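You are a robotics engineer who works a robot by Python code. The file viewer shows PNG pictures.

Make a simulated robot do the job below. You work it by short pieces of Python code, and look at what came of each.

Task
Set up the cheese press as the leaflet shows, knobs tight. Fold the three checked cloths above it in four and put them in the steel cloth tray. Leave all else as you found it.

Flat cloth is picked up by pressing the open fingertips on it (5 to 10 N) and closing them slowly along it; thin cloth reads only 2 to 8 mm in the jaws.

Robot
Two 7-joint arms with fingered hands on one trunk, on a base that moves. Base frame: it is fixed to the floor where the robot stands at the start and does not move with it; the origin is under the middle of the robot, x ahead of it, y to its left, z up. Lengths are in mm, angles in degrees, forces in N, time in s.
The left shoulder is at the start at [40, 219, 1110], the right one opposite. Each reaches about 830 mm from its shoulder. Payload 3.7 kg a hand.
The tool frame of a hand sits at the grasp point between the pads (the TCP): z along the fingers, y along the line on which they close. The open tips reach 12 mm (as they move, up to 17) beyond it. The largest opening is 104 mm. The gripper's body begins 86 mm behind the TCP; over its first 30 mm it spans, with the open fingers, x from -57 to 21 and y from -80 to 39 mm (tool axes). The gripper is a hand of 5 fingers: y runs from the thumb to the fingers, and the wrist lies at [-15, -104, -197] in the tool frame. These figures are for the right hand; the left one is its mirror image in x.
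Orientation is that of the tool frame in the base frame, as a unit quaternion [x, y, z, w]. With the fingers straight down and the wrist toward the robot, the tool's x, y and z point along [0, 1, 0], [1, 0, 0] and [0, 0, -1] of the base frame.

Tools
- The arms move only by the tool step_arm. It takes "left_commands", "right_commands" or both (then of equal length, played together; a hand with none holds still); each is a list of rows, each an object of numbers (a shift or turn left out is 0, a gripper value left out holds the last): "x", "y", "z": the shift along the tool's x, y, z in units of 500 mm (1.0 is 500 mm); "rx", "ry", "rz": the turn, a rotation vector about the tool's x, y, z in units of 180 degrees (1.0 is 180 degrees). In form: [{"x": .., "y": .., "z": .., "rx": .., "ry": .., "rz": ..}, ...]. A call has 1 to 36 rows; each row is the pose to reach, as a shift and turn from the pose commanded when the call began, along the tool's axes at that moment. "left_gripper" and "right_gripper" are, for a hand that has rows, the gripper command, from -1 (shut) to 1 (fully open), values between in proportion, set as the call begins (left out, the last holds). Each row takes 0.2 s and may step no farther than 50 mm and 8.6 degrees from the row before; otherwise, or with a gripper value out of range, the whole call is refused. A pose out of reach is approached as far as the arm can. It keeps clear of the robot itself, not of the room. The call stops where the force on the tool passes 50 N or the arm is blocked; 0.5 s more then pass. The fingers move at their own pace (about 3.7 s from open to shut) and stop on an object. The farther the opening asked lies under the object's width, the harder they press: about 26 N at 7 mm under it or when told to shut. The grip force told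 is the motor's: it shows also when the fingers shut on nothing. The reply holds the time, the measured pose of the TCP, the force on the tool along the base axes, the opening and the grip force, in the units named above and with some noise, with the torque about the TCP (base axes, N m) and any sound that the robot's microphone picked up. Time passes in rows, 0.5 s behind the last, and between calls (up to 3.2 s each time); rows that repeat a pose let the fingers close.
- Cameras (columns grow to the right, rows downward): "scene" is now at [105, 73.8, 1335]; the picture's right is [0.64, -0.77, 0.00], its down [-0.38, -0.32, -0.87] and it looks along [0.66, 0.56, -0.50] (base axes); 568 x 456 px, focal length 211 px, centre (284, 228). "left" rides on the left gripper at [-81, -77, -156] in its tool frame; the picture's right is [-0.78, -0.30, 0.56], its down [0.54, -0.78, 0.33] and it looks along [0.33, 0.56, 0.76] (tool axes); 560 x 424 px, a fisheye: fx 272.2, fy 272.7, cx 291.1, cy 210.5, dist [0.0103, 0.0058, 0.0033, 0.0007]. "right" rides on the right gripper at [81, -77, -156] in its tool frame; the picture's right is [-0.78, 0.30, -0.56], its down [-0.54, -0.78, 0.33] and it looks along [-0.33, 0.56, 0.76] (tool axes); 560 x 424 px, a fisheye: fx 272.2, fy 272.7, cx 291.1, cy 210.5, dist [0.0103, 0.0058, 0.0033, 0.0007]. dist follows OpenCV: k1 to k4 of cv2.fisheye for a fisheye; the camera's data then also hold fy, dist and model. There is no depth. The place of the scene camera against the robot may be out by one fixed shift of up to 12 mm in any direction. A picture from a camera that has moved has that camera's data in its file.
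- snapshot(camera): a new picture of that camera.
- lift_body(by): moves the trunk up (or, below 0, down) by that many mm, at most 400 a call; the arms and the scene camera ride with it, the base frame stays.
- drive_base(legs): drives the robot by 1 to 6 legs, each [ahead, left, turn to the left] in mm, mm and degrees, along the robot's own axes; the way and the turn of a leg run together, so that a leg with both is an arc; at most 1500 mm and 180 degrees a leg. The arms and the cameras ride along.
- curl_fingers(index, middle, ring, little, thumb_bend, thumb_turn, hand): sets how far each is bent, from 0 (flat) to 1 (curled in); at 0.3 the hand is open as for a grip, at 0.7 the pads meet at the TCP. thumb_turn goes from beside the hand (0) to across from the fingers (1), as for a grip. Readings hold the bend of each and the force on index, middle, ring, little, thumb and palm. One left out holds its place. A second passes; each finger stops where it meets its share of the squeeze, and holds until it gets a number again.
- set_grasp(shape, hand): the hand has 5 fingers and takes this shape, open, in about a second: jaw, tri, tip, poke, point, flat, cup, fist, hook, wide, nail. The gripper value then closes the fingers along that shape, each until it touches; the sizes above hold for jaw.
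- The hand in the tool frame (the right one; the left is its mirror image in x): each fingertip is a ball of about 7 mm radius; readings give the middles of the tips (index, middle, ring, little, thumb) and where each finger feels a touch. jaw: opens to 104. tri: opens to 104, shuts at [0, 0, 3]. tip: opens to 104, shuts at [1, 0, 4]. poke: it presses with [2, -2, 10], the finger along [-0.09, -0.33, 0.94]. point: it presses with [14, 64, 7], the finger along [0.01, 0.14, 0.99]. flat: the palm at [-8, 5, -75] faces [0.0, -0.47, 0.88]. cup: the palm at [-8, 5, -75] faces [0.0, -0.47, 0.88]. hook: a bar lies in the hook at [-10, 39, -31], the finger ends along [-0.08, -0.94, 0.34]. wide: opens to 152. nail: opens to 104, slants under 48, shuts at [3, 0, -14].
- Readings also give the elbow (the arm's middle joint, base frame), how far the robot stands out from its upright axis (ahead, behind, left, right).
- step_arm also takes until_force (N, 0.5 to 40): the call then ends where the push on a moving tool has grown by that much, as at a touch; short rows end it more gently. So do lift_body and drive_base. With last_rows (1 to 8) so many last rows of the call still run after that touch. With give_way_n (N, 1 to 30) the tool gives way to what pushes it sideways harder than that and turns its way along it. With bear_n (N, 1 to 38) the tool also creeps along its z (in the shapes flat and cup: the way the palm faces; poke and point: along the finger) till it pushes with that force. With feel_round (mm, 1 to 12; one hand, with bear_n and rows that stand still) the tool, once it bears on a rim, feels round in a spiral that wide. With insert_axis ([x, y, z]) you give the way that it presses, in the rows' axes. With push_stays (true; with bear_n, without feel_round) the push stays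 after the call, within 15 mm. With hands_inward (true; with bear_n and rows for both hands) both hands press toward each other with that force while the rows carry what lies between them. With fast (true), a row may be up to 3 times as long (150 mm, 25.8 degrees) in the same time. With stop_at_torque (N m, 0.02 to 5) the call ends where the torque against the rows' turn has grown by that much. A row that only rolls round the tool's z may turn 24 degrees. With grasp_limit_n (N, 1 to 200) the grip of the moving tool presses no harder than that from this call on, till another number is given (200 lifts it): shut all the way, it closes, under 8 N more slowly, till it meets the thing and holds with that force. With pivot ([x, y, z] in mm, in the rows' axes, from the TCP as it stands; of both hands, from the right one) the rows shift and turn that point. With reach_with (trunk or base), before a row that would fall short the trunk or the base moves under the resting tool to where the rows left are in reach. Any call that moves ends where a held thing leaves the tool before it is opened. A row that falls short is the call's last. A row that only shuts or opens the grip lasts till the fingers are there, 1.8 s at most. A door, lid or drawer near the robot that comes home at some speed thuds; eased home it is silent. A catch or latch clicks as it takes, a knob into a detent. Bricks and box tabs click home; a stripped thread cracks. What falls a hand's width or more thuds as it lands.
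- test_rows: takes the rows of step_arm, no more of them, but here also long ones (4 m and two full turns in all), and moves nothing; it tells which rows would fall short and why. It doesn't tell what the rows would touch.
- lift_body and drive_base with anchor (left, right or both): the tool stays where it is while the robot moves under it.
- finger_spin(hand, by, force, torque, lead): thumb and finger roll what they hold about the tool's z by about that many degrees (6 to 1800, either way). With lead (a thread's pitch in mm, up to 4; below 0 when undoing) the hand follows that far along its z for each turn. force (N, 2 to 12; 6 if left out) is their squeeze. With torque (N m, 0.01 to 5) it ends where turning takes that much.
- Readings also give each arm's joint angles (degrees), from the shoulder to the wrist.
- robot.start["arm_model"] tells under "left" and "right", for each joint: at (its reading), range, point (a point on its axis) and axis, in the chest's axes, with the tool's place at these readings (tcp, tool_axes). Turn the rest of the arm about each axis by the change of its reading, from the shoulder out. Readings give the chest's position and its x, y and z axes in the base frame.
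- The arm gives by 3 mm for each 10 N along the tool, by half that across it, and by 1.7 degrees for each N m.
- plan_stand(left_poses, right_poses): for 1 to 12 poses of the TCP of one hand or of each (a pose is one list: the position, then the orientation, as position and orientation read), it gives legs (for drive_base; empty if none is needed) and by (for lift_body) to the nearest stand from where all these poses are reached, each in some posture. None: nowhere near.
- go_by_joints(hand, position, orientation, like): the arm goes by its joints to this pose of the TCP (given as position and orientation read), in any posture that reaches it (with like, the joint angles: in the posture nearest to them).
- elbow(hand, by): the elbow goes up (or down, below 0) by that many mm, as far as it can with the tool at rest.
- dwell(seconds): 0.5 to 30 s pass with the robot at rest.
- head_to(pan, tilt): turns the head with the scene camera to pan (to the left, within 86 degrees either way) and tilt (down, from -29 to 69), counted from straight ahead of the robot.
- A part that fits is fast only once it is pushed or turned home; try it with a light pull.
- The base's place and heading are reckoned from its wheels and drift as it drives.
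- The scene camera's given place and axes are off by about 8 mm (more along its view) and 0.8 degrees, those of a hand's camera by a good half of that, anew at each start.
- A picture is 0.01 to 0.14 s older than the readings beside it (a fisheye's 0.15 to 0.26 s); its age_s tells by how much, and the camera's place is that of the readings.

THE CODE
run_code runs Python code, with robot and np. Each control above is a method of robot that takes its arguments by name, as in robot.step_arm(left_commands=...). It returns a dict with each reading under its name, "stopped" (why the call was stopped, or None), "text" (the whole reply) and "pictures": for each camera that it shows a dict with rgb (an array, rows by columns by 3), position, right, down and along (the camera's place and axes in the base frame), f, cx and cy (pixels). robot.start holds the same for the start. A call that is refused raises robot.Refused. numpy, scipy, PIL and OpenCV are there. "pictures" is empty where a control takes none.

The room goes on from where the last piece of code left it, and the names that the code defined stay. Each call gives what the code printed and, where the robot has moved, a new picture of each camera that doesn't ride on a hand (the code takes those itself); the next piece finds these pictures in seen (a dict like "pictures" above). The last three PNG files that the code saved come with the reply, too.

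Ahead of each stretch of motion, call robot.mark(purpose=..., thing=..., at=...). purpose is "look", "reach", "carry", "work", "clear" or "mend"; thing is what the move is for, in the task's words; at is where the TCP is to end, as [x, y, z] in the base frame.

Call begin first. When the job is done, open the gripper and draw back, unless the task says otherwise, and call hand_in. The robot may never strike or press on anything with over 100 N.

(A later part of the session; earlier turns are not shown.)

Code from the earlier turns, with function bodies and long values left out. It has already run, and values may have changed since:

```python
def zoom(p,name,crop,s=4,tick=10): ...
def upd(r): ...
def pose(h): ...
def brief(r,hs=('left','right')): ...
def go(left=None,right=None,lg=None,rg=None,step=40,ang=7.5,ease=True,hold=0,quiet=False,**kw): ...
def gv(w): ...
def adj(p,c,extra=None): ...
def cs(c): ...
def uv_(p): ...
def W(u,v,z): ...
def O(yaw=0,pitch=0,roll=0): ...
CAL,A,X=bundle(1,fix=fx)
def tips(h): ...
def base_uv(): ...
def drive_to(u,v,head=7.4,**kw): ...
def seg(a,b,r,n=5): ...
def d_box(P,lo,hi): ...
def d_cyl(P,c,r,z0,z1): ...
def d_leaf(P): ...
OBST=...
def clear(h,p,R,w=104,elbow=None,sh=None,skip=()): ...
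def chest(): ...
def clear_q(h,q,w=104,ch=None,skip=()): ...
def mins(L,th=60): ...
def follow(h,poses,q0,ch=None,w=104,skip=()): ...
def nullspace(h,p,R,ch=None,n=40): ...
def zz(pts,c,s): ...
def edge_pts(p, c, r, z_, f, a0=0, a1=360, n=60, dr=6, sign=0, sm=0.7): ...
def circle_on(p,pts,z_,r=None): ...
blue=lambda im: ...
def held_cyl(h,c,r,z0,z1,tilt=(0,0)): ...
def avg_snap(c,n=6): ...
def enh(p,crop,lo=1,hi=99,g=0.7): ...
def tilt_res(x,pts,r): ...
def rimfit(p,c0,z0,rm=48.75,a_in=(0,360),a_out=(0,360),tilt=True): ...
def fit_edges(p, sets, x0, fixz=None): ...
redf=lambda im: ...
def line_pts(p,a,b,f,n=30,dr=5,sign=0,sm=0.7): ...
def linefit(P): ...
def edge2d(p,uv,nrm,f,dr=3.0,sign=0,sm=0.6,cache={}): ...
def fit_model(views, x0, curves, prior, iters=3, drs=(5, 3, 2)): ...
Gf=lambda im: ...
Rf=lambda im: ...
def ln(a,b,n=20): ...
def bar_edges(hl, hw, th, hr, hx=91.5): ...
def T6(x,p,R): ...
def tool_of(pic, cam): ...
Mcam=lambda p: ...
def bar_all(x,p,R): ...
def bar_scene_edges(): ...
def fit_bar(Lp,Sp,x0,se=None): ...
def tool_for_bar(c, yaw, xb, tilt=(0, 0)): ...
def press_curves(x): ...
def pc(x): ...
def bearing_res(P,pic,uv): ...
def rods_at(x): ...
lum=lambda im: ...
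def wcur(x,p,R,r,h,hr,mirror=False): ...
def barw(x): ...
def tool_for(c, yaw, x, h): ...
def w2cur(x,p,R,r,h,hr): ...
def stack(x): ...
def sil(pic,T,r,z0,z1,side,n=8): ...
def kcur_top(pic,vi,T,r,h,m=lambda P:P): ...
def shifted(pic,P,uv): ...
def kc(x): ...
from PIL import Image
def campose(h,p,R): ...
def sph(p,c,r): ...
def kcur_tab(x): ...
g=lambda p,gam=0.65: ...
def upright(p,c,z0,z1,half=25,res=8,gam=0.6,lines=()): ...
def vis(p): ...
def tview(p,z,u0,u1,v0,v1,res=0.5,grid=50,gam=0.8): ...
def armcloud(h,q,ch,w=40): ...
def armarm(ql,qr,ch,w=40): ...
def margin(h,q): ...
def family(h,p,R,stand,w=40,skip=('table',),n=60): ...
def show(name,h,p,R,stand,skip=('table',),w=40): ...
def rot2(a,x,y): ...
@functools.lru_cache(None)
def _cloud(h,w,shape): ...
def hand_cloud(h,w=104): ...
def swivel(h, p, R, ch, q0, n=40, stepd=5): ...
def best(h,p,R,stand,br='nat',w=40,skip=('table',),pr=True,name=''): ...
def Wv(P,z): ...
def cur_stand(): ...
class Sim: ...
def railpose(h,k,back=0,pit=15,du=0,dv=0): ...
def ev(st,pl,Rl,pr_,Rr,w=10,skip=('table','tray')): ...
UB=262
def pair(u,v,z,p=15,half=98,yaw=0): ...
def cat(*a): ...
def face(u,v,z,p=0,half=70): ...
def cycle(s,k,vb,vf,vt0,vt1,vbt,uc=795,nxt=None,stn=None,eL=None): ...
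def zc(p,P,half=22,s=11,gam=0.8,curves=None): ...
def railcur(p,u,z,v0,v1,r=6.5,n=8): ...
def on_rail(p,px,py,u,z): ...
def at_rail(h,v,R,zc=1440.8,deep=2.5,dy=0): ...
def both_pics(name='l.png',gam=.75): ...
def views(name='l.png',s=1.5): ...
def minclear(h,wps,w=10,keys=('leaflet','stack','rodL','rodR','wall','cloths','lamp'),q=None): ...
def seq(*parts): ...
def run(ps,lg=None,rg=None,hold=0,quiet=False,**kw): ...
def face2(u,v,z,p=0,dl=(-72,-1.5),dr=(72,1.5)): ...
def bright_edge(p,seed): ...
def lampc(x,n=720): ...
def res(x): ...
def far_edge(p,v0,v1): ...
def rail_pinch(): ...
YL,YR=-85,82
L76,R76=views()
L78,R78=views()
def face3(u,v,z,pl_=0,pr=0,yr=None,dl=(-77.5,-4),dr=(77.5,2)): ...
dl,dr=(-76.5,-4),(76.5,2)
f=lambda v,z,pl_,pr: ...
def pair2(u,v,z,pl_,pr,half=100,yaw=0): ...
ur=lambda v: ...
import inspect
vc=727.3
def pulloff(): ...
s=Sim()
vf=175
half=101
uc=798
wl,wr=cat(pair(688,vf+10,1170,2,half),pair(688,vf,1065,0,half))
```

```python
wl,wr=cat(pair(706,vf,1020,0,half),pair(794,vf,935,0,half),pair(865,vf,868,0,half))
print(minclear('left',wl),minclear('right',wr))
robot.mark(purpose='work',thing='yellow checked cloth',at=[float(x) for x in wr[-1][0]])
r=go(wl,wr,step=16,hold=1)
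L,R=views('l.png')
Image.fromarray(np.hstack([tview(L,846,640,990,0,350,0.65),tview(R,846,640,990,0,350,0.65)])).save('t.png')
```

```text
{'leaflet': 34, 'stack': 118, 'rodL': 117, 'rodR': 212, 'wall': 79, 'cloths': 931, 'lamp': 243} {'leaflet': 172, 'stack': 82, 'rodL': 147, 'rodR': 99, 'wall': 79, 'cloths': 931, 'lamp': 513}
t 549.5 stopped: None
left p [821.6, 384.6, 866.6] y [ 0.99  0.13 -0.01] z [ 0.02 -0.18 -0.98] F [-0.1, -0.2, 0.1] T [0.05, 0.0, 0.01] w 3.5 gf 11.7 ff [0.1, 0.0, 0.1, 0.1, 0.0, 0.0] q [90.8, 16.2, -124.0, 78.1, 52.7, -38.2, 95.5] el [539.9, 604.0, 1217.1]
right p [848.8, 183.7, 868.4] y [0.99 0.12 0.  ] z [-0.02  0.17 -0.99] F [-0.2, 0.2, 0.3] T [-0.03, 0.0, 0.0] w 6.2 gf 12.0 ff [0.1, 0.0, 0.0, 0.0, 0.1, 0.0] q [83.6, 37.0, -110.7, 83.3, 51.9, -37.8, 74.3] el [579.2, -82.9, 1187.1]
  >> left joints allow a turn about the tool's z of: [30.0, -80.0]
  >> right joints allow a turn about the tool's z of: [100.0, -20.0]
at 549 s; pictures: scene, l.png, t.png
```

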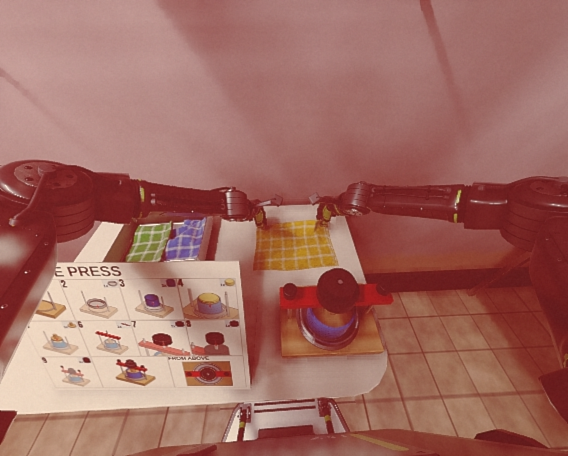

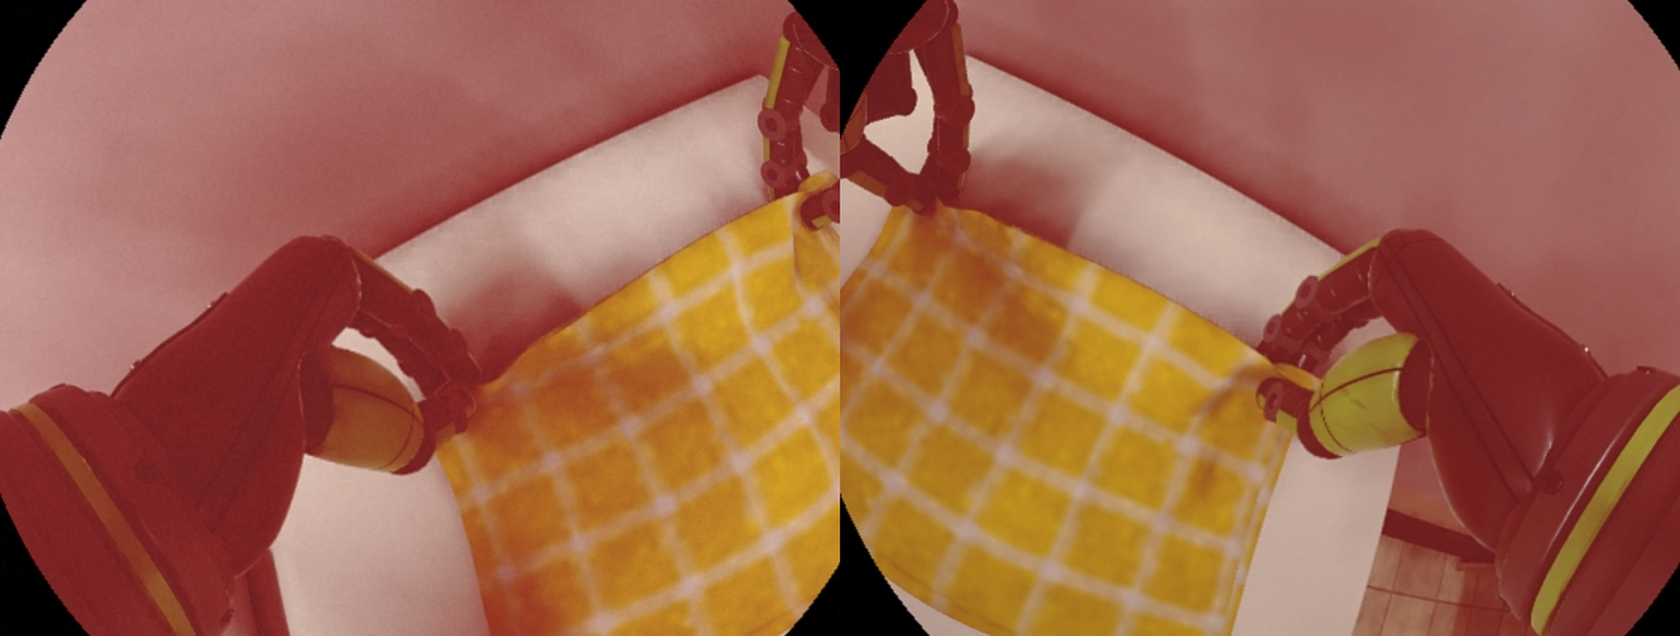

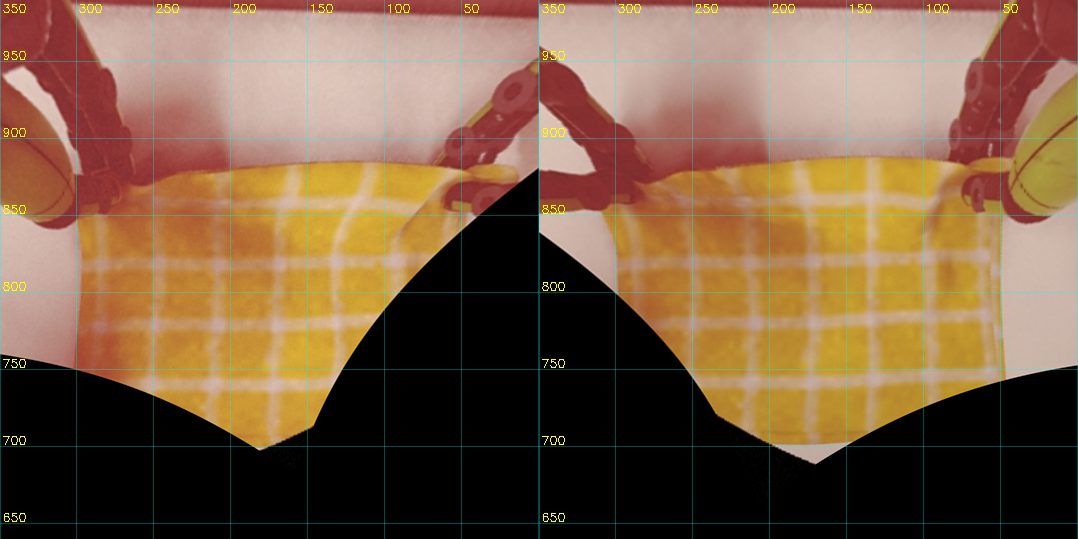

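```python
uc=796
ps=seq((*pair(885,vf,866,0,half),dict(n=6,ease=False)),(*cat(pair(890,vf,888,0,half),([(W(uc+55,vf+80,925),O(-25,0,-5))],[(W(uc+85,vf-75,925),O(25,0,5))]),face(uc,vf,915,0,74)),dict(step=25,ang=7.5)))
s=Sim(); s.w=48
s.move('rel',*pair(885,vf,866,0,half))
s.move('hover',*cat(pair(890,vf,888,0,half),([(W(uc+55,vf+80,925),O(-25,0,-5))],[(W(uc+85,vf-75,925),O(25,0,5))]),face(uc,vf,915,0,74)))
robot.mark(purpose='reach',thing='yellow checked cloth (middle line)',at=[float(x) for x in W(uc+74,vf,915)])
r=run(ps,lg=gv(48),rg=gv(48),hold=2)
L,R=views('l.png')
Image.fromarray(np.hstack([tview(L,846,640,990,0,350,0.5),tview(R,846,640,990,0,350,0.5)])).save('t.png')
```

```text
rel: err0.000 aa43
    L q[90, 14, -125, 72, 57, -35, 90] el1213 mg22 j6>35 {'leaflet': 44, 'table': 5}
    R q[83, 34, -111, 77, 56, -35, 70] el1183 mg36 j6>35 {'table': 5}
hover: err0.002 aa36
    L q[90, 17, -111, 88, 107, -34, -25] el1217 mg21 j6>23 {'table': 19}
    R q[79, 17, -90, 46, 117, -60, -64] el1163 mg35 j6>34 {'wall': 44, 'table': 18}
t 554.7 stopped: None
left p [692.4, 267.2, 914.6] y [ 0.21 -0.98 -0.  ] z [-0.01 -0.   -1.  ] F [-0.1, -0.1, -0.3] T [0.01, -0.01, 0.0] w 47.3 gf 0.0 ff [0.0, 0.0, 0.1, 0.0, 0.0, 0.0] q [88.3, 17.7, -108.1, 87.4, 104.1, -36.2, -23.9] el [538.0, 610.2, 1208.0]
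right p [840.4, 284.8, 914.4] y [0.01 1.   0.  ] z [ 0.  0. -1.] F [0.0, 0.2, 0.5] T [-0.05, -0.01, 0.02] w 48.7 gf 0.1 ff [0.1, 0.0, 0.0, 0.0, 0.0, 0.0] q [78.5, 17.0, -88.5, 46.0, 116.5, -61.0, -64.3] el [607.0, 24.1, 1162.0]
  >> left joints allow a turn about the tool's z of: [90.0, -10.0]
  >> right joints allow a turn about the tool's z of: [40.0, -10.0]
at 555 s; pictures: scene, l.png, t.png
```

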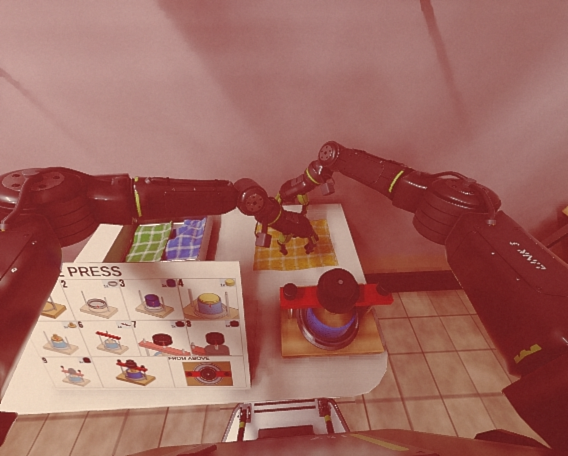

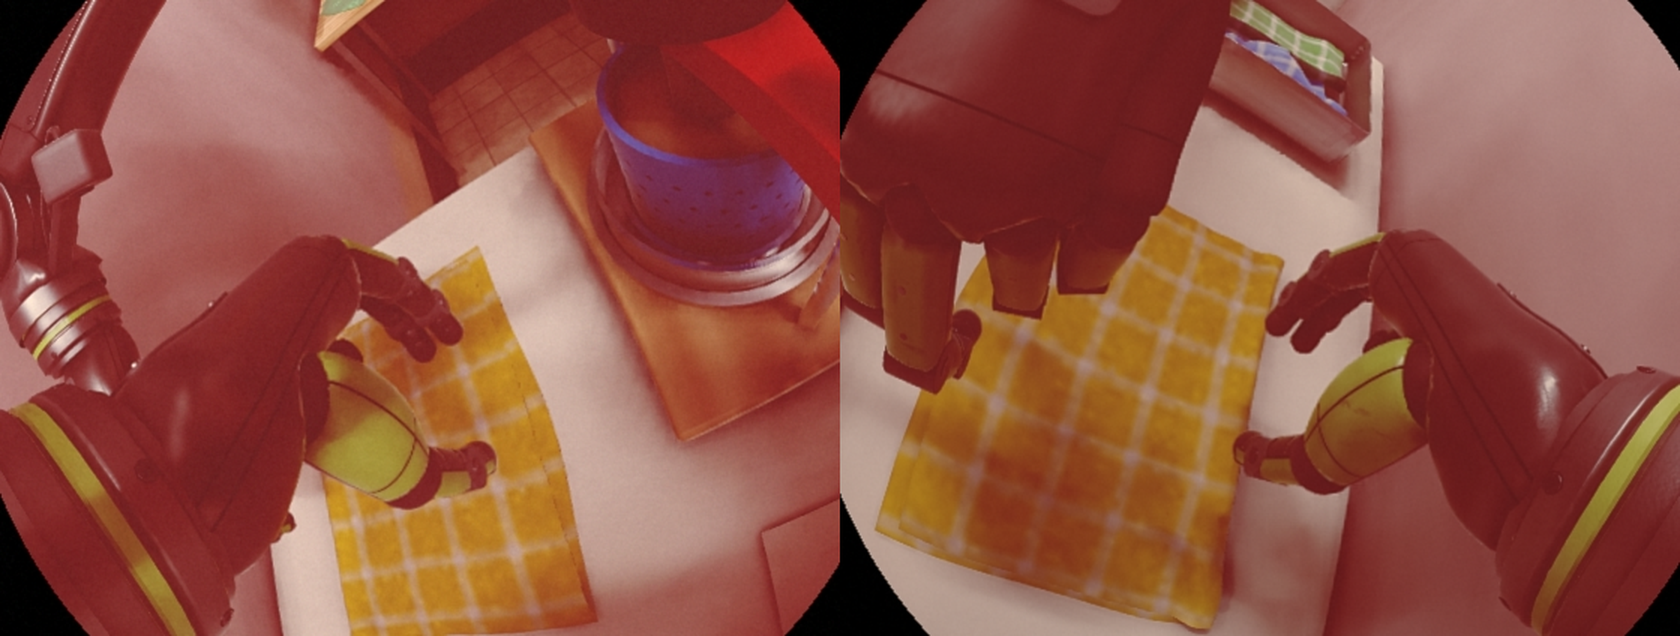

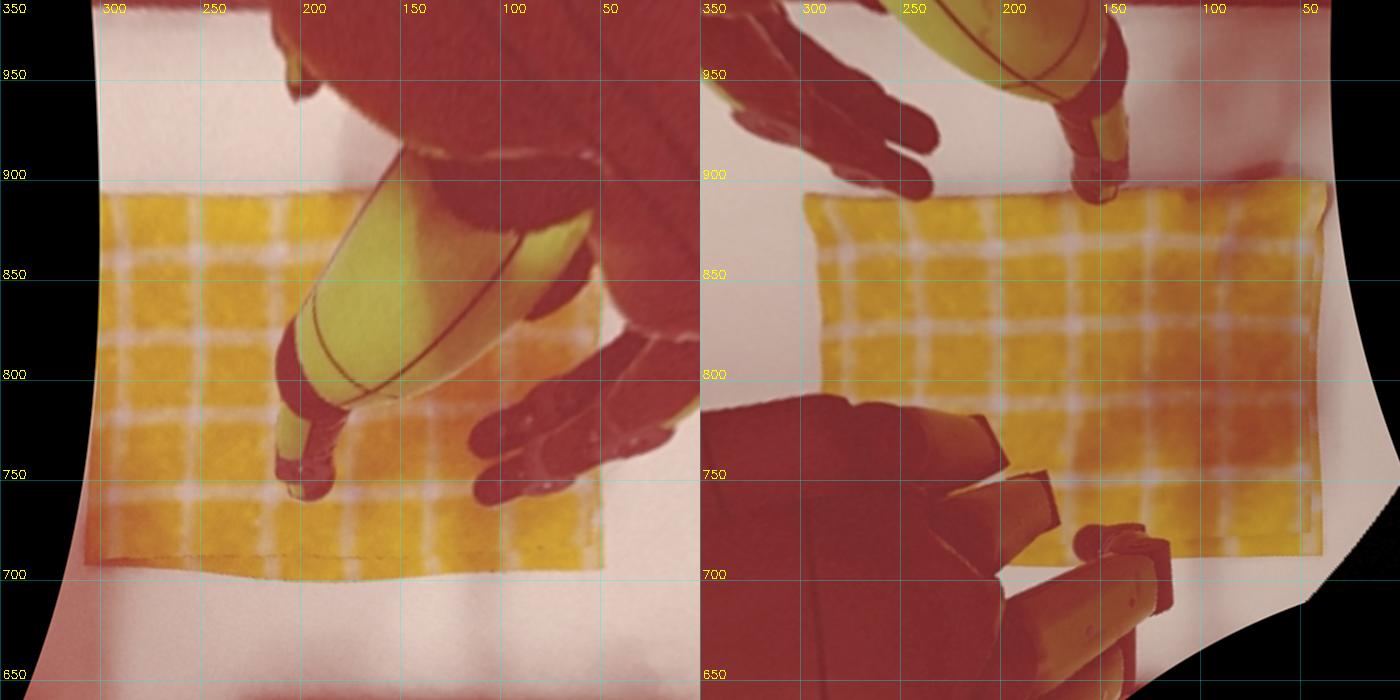

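```python
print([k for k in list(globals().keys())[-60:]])
print('dl,dr',dl,dr)
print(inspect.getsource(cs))
L=adj(avg_snap('left',3),CAL['left']); R=adj(avg_snap('right',3),CAL['right'])
a=tview(L,850,680,920,20,330,0.35,grid=20); b=tview(R,850,680,920,20,330,0.35,grid=20)
Image.fromarray(np.hstack([a,b])).save('t.png')
for h in ('left','right'): print(h,np.round(uv_(pose(h)[0]),1))
print(np.round(uv_(np.array(L['position']))),np.round(uv_(np.array(R['position']))))
```

```text
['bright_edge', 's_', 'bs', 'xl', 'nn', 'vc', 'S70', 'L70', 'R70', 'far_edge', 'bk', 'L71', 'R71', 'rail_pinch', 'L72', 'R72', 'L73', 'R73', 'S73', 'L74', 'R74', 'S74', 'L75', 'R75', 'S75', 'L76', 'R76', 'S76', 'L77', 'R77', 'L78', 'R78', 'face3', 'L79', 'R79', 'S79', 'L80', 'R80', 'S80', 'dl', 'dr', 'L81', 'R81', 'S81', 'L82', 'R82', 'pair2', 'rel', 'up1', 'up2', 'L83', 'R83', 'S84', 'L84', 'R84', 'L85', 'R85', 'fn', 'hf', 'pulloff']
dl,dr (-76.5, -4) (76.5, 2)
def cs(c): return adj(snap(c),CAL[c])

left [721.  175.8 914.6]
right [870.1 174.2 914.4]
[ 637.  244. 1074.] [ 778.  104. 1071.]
at 555 s; pictures: t.png
```

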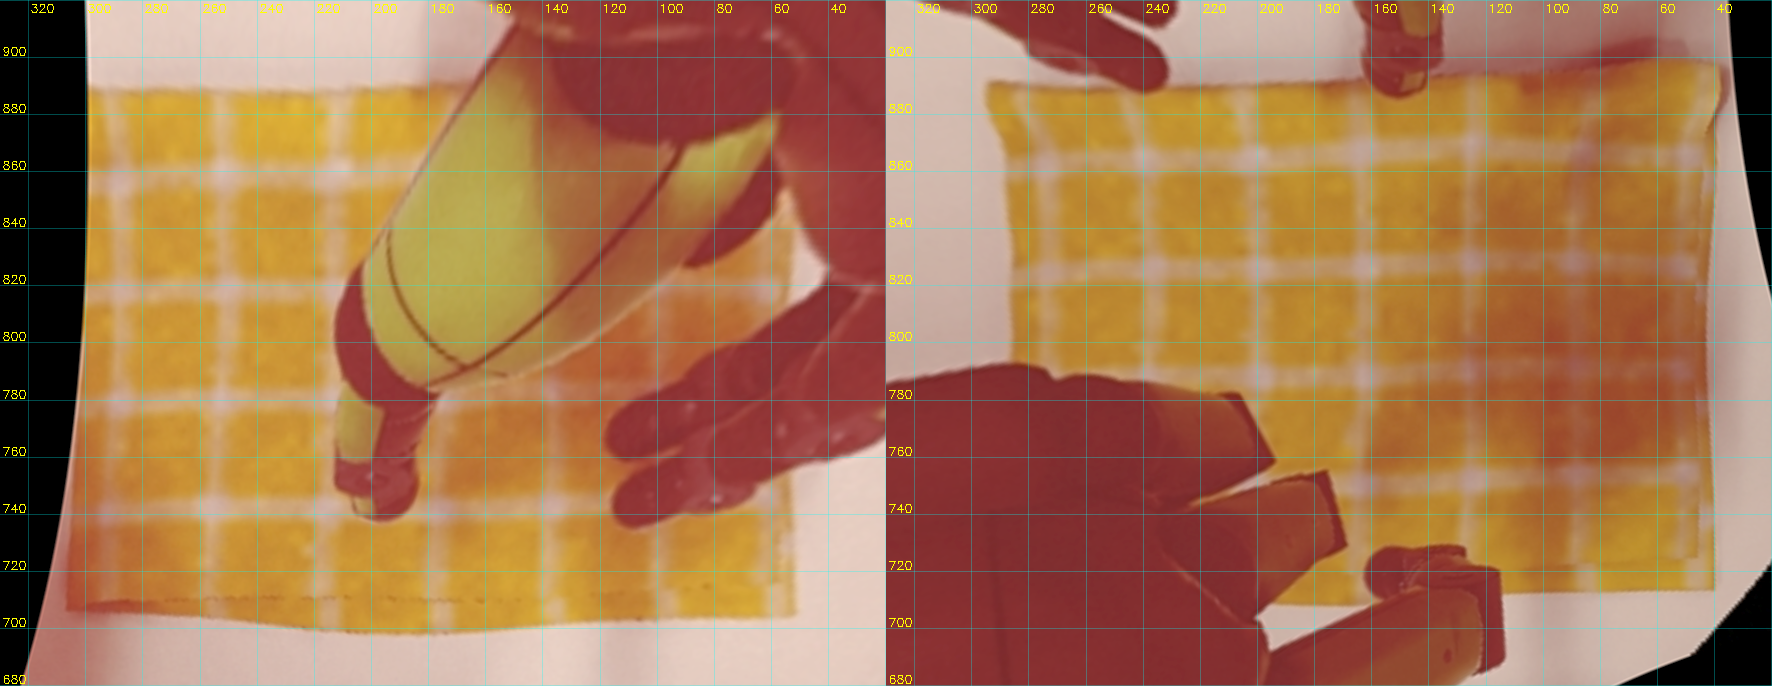

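```python
def tcp_of(p,h):
    # tool pose from camera
    M=np.array([p['right'],p['down'],p['along']]).T
    sx=-1 if h=='left' else 1
    T=np.array([[-0.78,0.30*sx,-0.56*sx],[-0.54*sx,-0.78,0.33],[-0.33*sx,0.56,0.76]]).T
    Rm=M@np.linalg.inv(T); return uv_(np.array(p['position'])-Rm@np.array([81*sx,-77,-156]))
for n in (75,76,77,78,79):
    print(n,np.round(tcp_of(globals()['L%d'%n],'left'),1),np.round(tcp_of(globals()['R%d'%n],'right'),1))
print('now',np.round(tcp_of(L,'left'),1),np.round(tcp_of(R,'right'),1))
Lh,Rh=L,R
a=tview(L76,850,680,920,20,330,0.35,grid=20); b=tview(R76,850,680,920,20,330,0.35,grid=20)
Image.fromarray(np.hstack([a,b])).save('t.png')
```

```text
75 [866.  279.2 869.4] [855.7  73.8 867.5]
76 [727.9 173.8 918.5] [871.4 166.9 914.7]
77 [727.4 182.6 855. ] [876.7 169.1 851.4]
78 [728.3 182.6 855.7] [876.5 170.3 851.6]
79 [ 732.6  175.  1034.9] [ 881.9  173.1 1029.4]
now [726.  174.7 917.8] [869.7 166.7 913.9]
at 555 s; pictures: t.png
```

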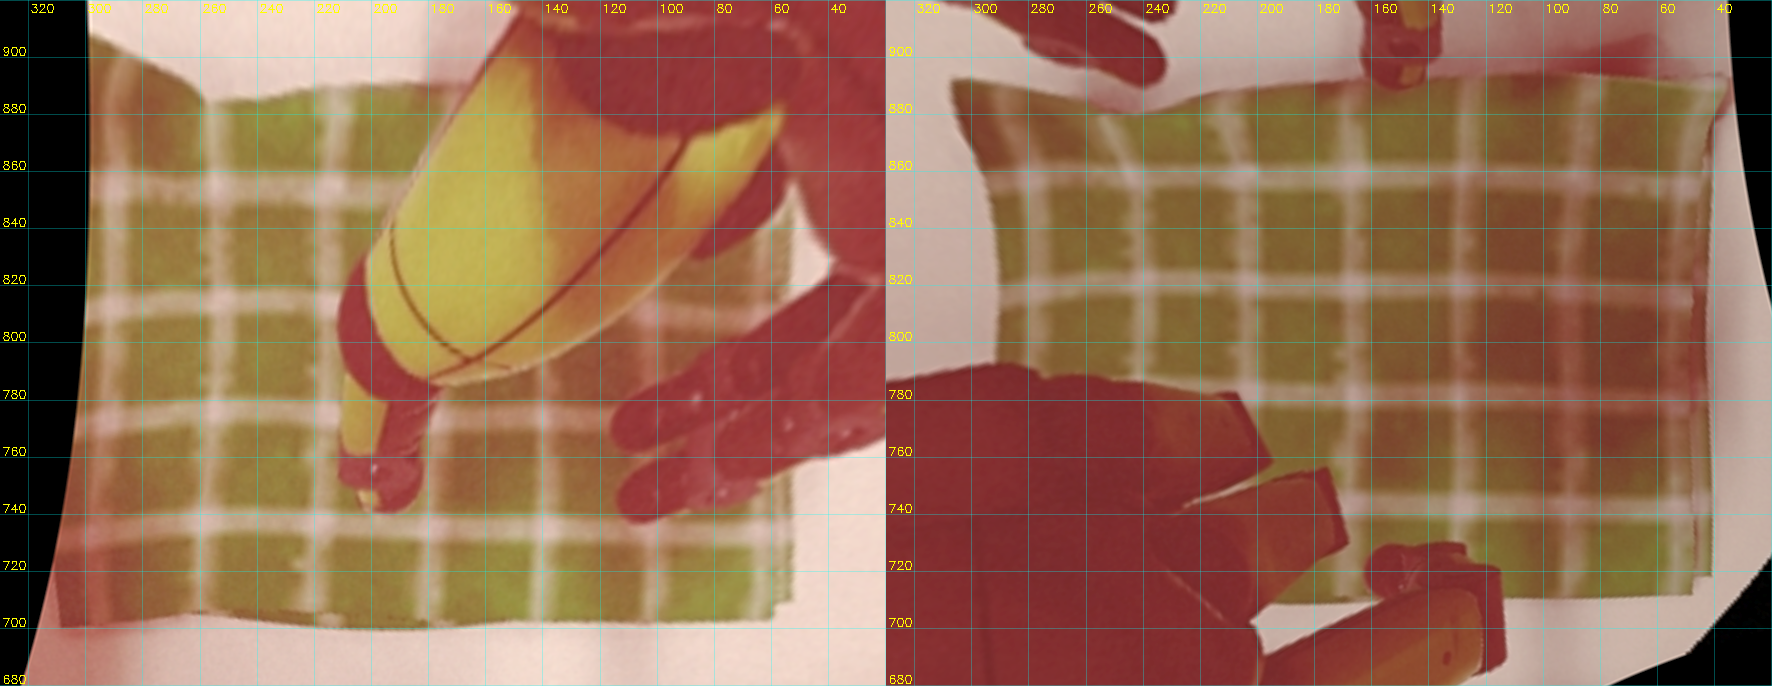

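```python
PLy=(W(725,181.5,860),O(YL,-1)); PRy=(W(877,174,860),O(YR,-1))
s=Sim(); s.w=48
s.move('down',[PLy],[PRy])
s=Sim(); s.w=48
s.elbow('left',1208+45)
s.move('down',[PLy],[PRy])
s.w=8
s.move('up',*face3(801,177,1035,0,0,82,(-76,3.5),(76,-3.5)))
```

```text
down: err0.002 aa45
    L q[82, 16, -110, 82, 103, -33, -28] el1176 mg37 j6>33 {'leaflet': 8, 'table': 0, 'bar': 41}
    R q[73, 10, -88, 32, 117, -61, -73] el1134 mg30 j6>60 {'table': 0}
  elbow left 1210->1253
down: err0.002 aa45
    L q[90, 13, -123, 82, 118, -25, -35] el1214 mg24 j6>25 {'table': 0, 'bar': 41}
    R q[73, 10, -88, 32, 117, -61, -73] el1134 mg30 j6>60 {'table': 0}
up: err0.002 aa48
    L q[109, 18, -114, 91, 126, -38, -29] el1316 mg25 j6>25 {'table': 13}
    R q[90, 18, -87, 48, 118, -70, -57] el1223 mg33 j6>61 {'table': 13}
at 555 s; pictures: none, as the robot has not moved
```

```python
robot.mark(purpose='reach',thing='yellow checked cloth (middle line)',at=[float(x) for x in PRy[0]])
r=upd(robot.elbow(hand='left',by=45)); print(r['left_elbow'],r['left_joint angles'])
print(minclear('left',[PLy],48),minclear('right',[PRy],48))
r=go([PLy],[PRy],step=20)
r=upd(robot.step_arm(left_commands=[{'z':0}]*5,right_commands=[{'z':0}]*5,bear_n=7)); brief(r,('left','right'))
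print([np.round(uv_(pose(h)[0]),1) for h in ('left','right')])
L,R=views('l.png')
```

```text
[544.0, 588.9, 1255.1] [97.6, 13.4, -121.9, 87.3, 121.4, -26.2, -32.1]
{'leaflet': 49, 'stack': 81, 'rodL': 47, 'rodR': 169, 'wall': 198, 'cloths': 931, 'lamp': 298} {'leaflet': 256, 'stack': 71, 'rodL': 180, 'rodR': 54, 'wall': 47, 'cloths': 931, 'lamp': 573}
t 557.8 stopped: None
left p [695.7, 273.8, 860.2] y [ 0.22 -0.98 -0.02] z [-0.01  0.02 -1.  ] F [0.1, 0.0, -0.2] T [-0.01, 0.02, -0.02] w 47.3 gf 0.1 ff [0.0, 0.0, 0.1, 0.0, 0.1, 0.0] q [90.2, 12.5, -122.3, 82.3, 118.0, -24.8, -34.5] el [547.2, 584.9, 1214.9]
right p [847.4, 286.4, 860.7] y [ 0.01  1.   -0.02] z [-0.   -0.02 -1.  ] F [0.2, 0.0, 0.2] T [-0.01, 0.03, 0.03] w 48.7 gf 0.1 ff [0.0, 0.0, 0.0, 0.0, 0.1, 0.0] q [73.3, 9.9, -86.4, 31.7, 116.0, -61.6, -73.2] el [602.0, 62.2, 1135.0]
  >> left joints allow a turn about the tool's z of: [80.0, -10.0]
  >> right joints allow a turn about the tool's z of: [30.0, 0.0]
t 559.3 stopped: None
left p [696.0, 273.2, 851.4] y [ 0.22 -0.98 -0.01] z [-0.    0.01 -1.  ] F [-0.3, 0.3, 7.3] T [-0.15, 0.01, 0.0] w 47.9 gf 0.1 ff [0.0, 0.1, 0.0, 0.1, 0.0, 0.0] q [88.2, 12.6, -121.5, 80.9, 117.7, -24.6, -35.8] el [545.9, 585.3, 1204.1]
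right p [847.2, 287.0, 851.1] y [ 0.01  1.   -0.01] z [-0.   -0.01 -1.  ] F [0.9, 0.0, 6.8] T [0.07, -0.03, 0.02] w 48.5 gf 0.0 ff [0.0, 0.1, 0.0, 0.1, 0.0, 0.1] q [72.2, 8.3, -85.4, 28.2, 116.1, -61.7, -75.7] el [600.0, 71.1, 1128.9]
  >> left joints allow a turn about the tool's z of: [70.0, -10.0]
  >> right joints allow a turn about the tool's z of: [30.0, 0.0]
[array([725.4, 181.3, 851.4]), array([877.1, 175.5, 851.1])]
at 559 s; pictures: scene, l.png
```

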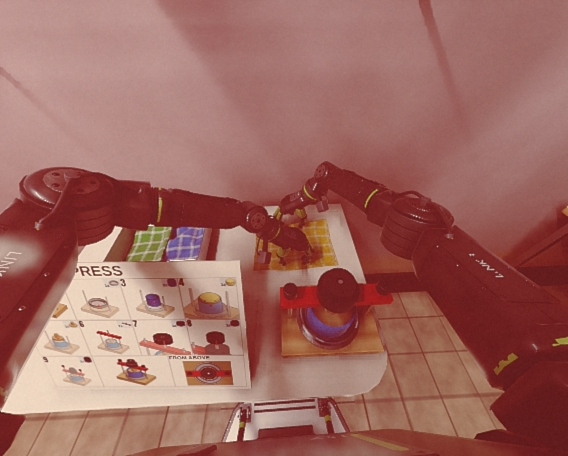

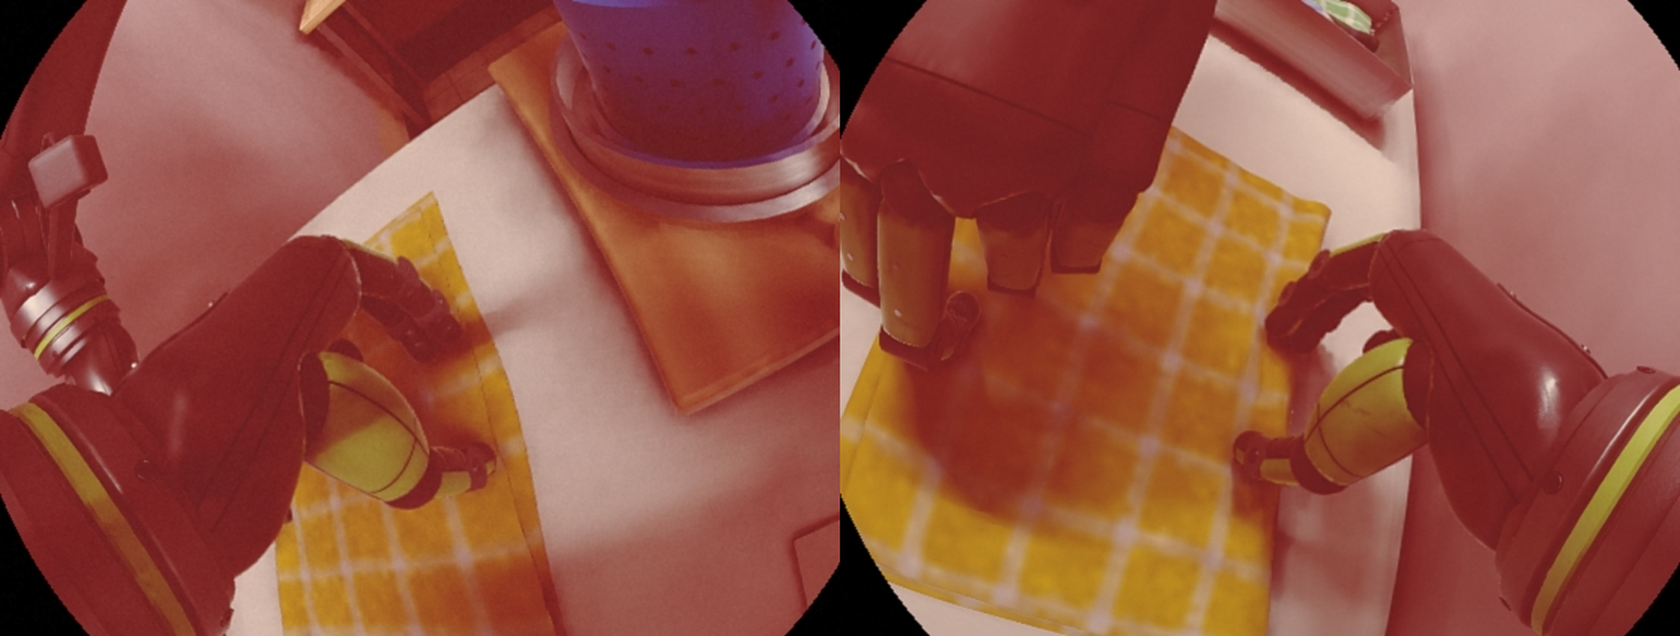

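```python
r=upd(robot.step_arm(left_commands=[{'z':0}]*5,right_commands=[{'z':0}]*5,left_gripper=-1,right_gripper=-1,bear_n=6,grasp_limit_n=14)); brief(r,('left','right'))
print(r['left_fingertips'],r['right_fingertips'])
print([np.round(uv_(pose(h)[0]),1) for h in ('left','right')])
L,R=views('l.png')
Image.fromarray(np.hstack([L78['rgb'],R78['rgb']]).astype(np.uint8)).resize((1680,636),Image.LANCZOS).save('t.png')
```

```text
t 564.0 stopped: None
left p [696.0, 273.1, 850.3] y [ 0.22 -0.98 -0.01] z [ 0.    0.01 -1.  ] F [0.9, -0.3, 7.0] T [-0.07, 0.01, -0.01] w 9.3 gf 13.9 ff [0.0, 0.0, 0.0, 0.0, 0.0, 0.1] q [88.1, 12.4, -121.6, 80.9, 117.4, -24.5, -35.5] el [546.8, 583.9, 1204.1]
right p [847.0, 287.5, 852.4] y [ 0.01  1.   -0.02] z [-0.   -0.02 -1.  ] F [-1.5, -0.2, 5.1] T [-0.14, -0.04, 0.0] w 0.0 gf 13.8 ff [0.1, 0.1, 0.0, 0.1, 0.0, 0.0] q [72.3, 8.2, -85.4, 28.3, 115.7, -61.9, -75.2] el [599.9, 72.0, 1130.0]
  >> left joints allow a turn about the tool's z of: [70.0, -10.0]
  >> right joints allow a turn about the tool's z of: [30.0, 0.0]
[[-8.0, 17.5, 2.5], [9.0, 14.2, 3.4], [24.8, -6.1, -65.4], [36.2, -6.2, -70.8], [-1.0, 3.0, 0.6]] [[10.4, 3.8, 4.4], [-8.6, 3.0, 3.8], [-24.9, -4.2, -66.5], [-36.6, -4.7, -69.6], [0.8, -9.9, 2.6]]
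[array([725.4, 181.2, 850.3]), array([877. , 176. , 852.4])]
at 564 s; pictures: scene, l.png, t.png
```

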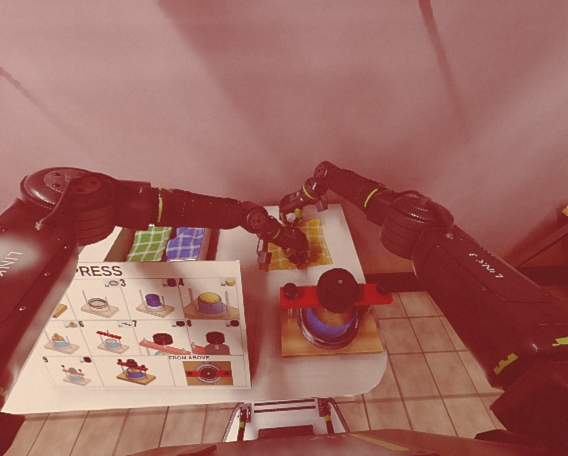

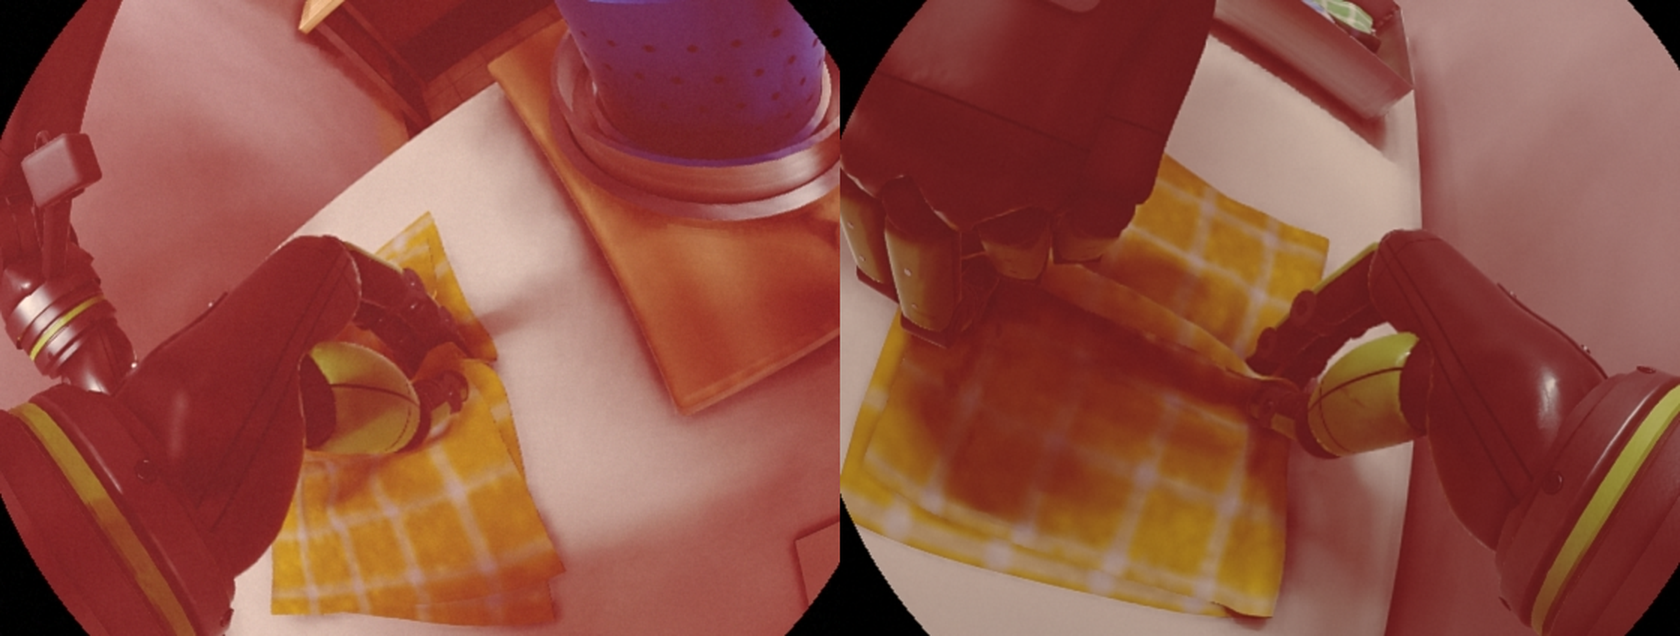

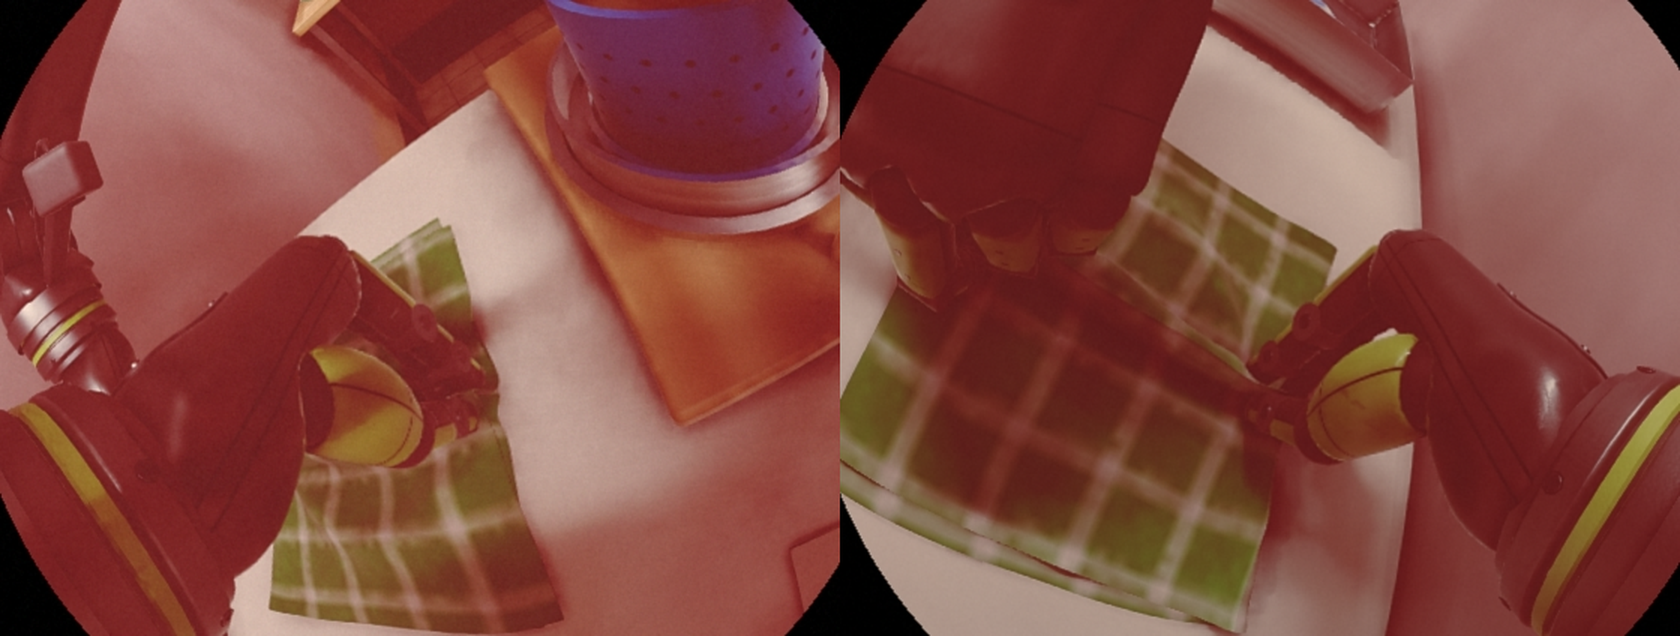

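```python
L=adj(avg_snap('left',4),CAL['left']); R=adj(avg_snap('right',4),CAL['right'])
a=zoom(g(L,.6),None,(240,130,400,424),4); b=zoom(g(R,.6),None,(0,130,340,424),4)
Image.fromarray(np.hstack([a,b])).save('l.png')
a=tview(L,850,680,920,20,330,0.35,grid=20); b=tview(R,850,680,920,20,330,0.35,grid=20)
Image.fromarray(np.hstack([a,b])).save('t.png')
Lp,Rp=L,R
```

```text
at 564 s; pictures: l.png, t.png
```

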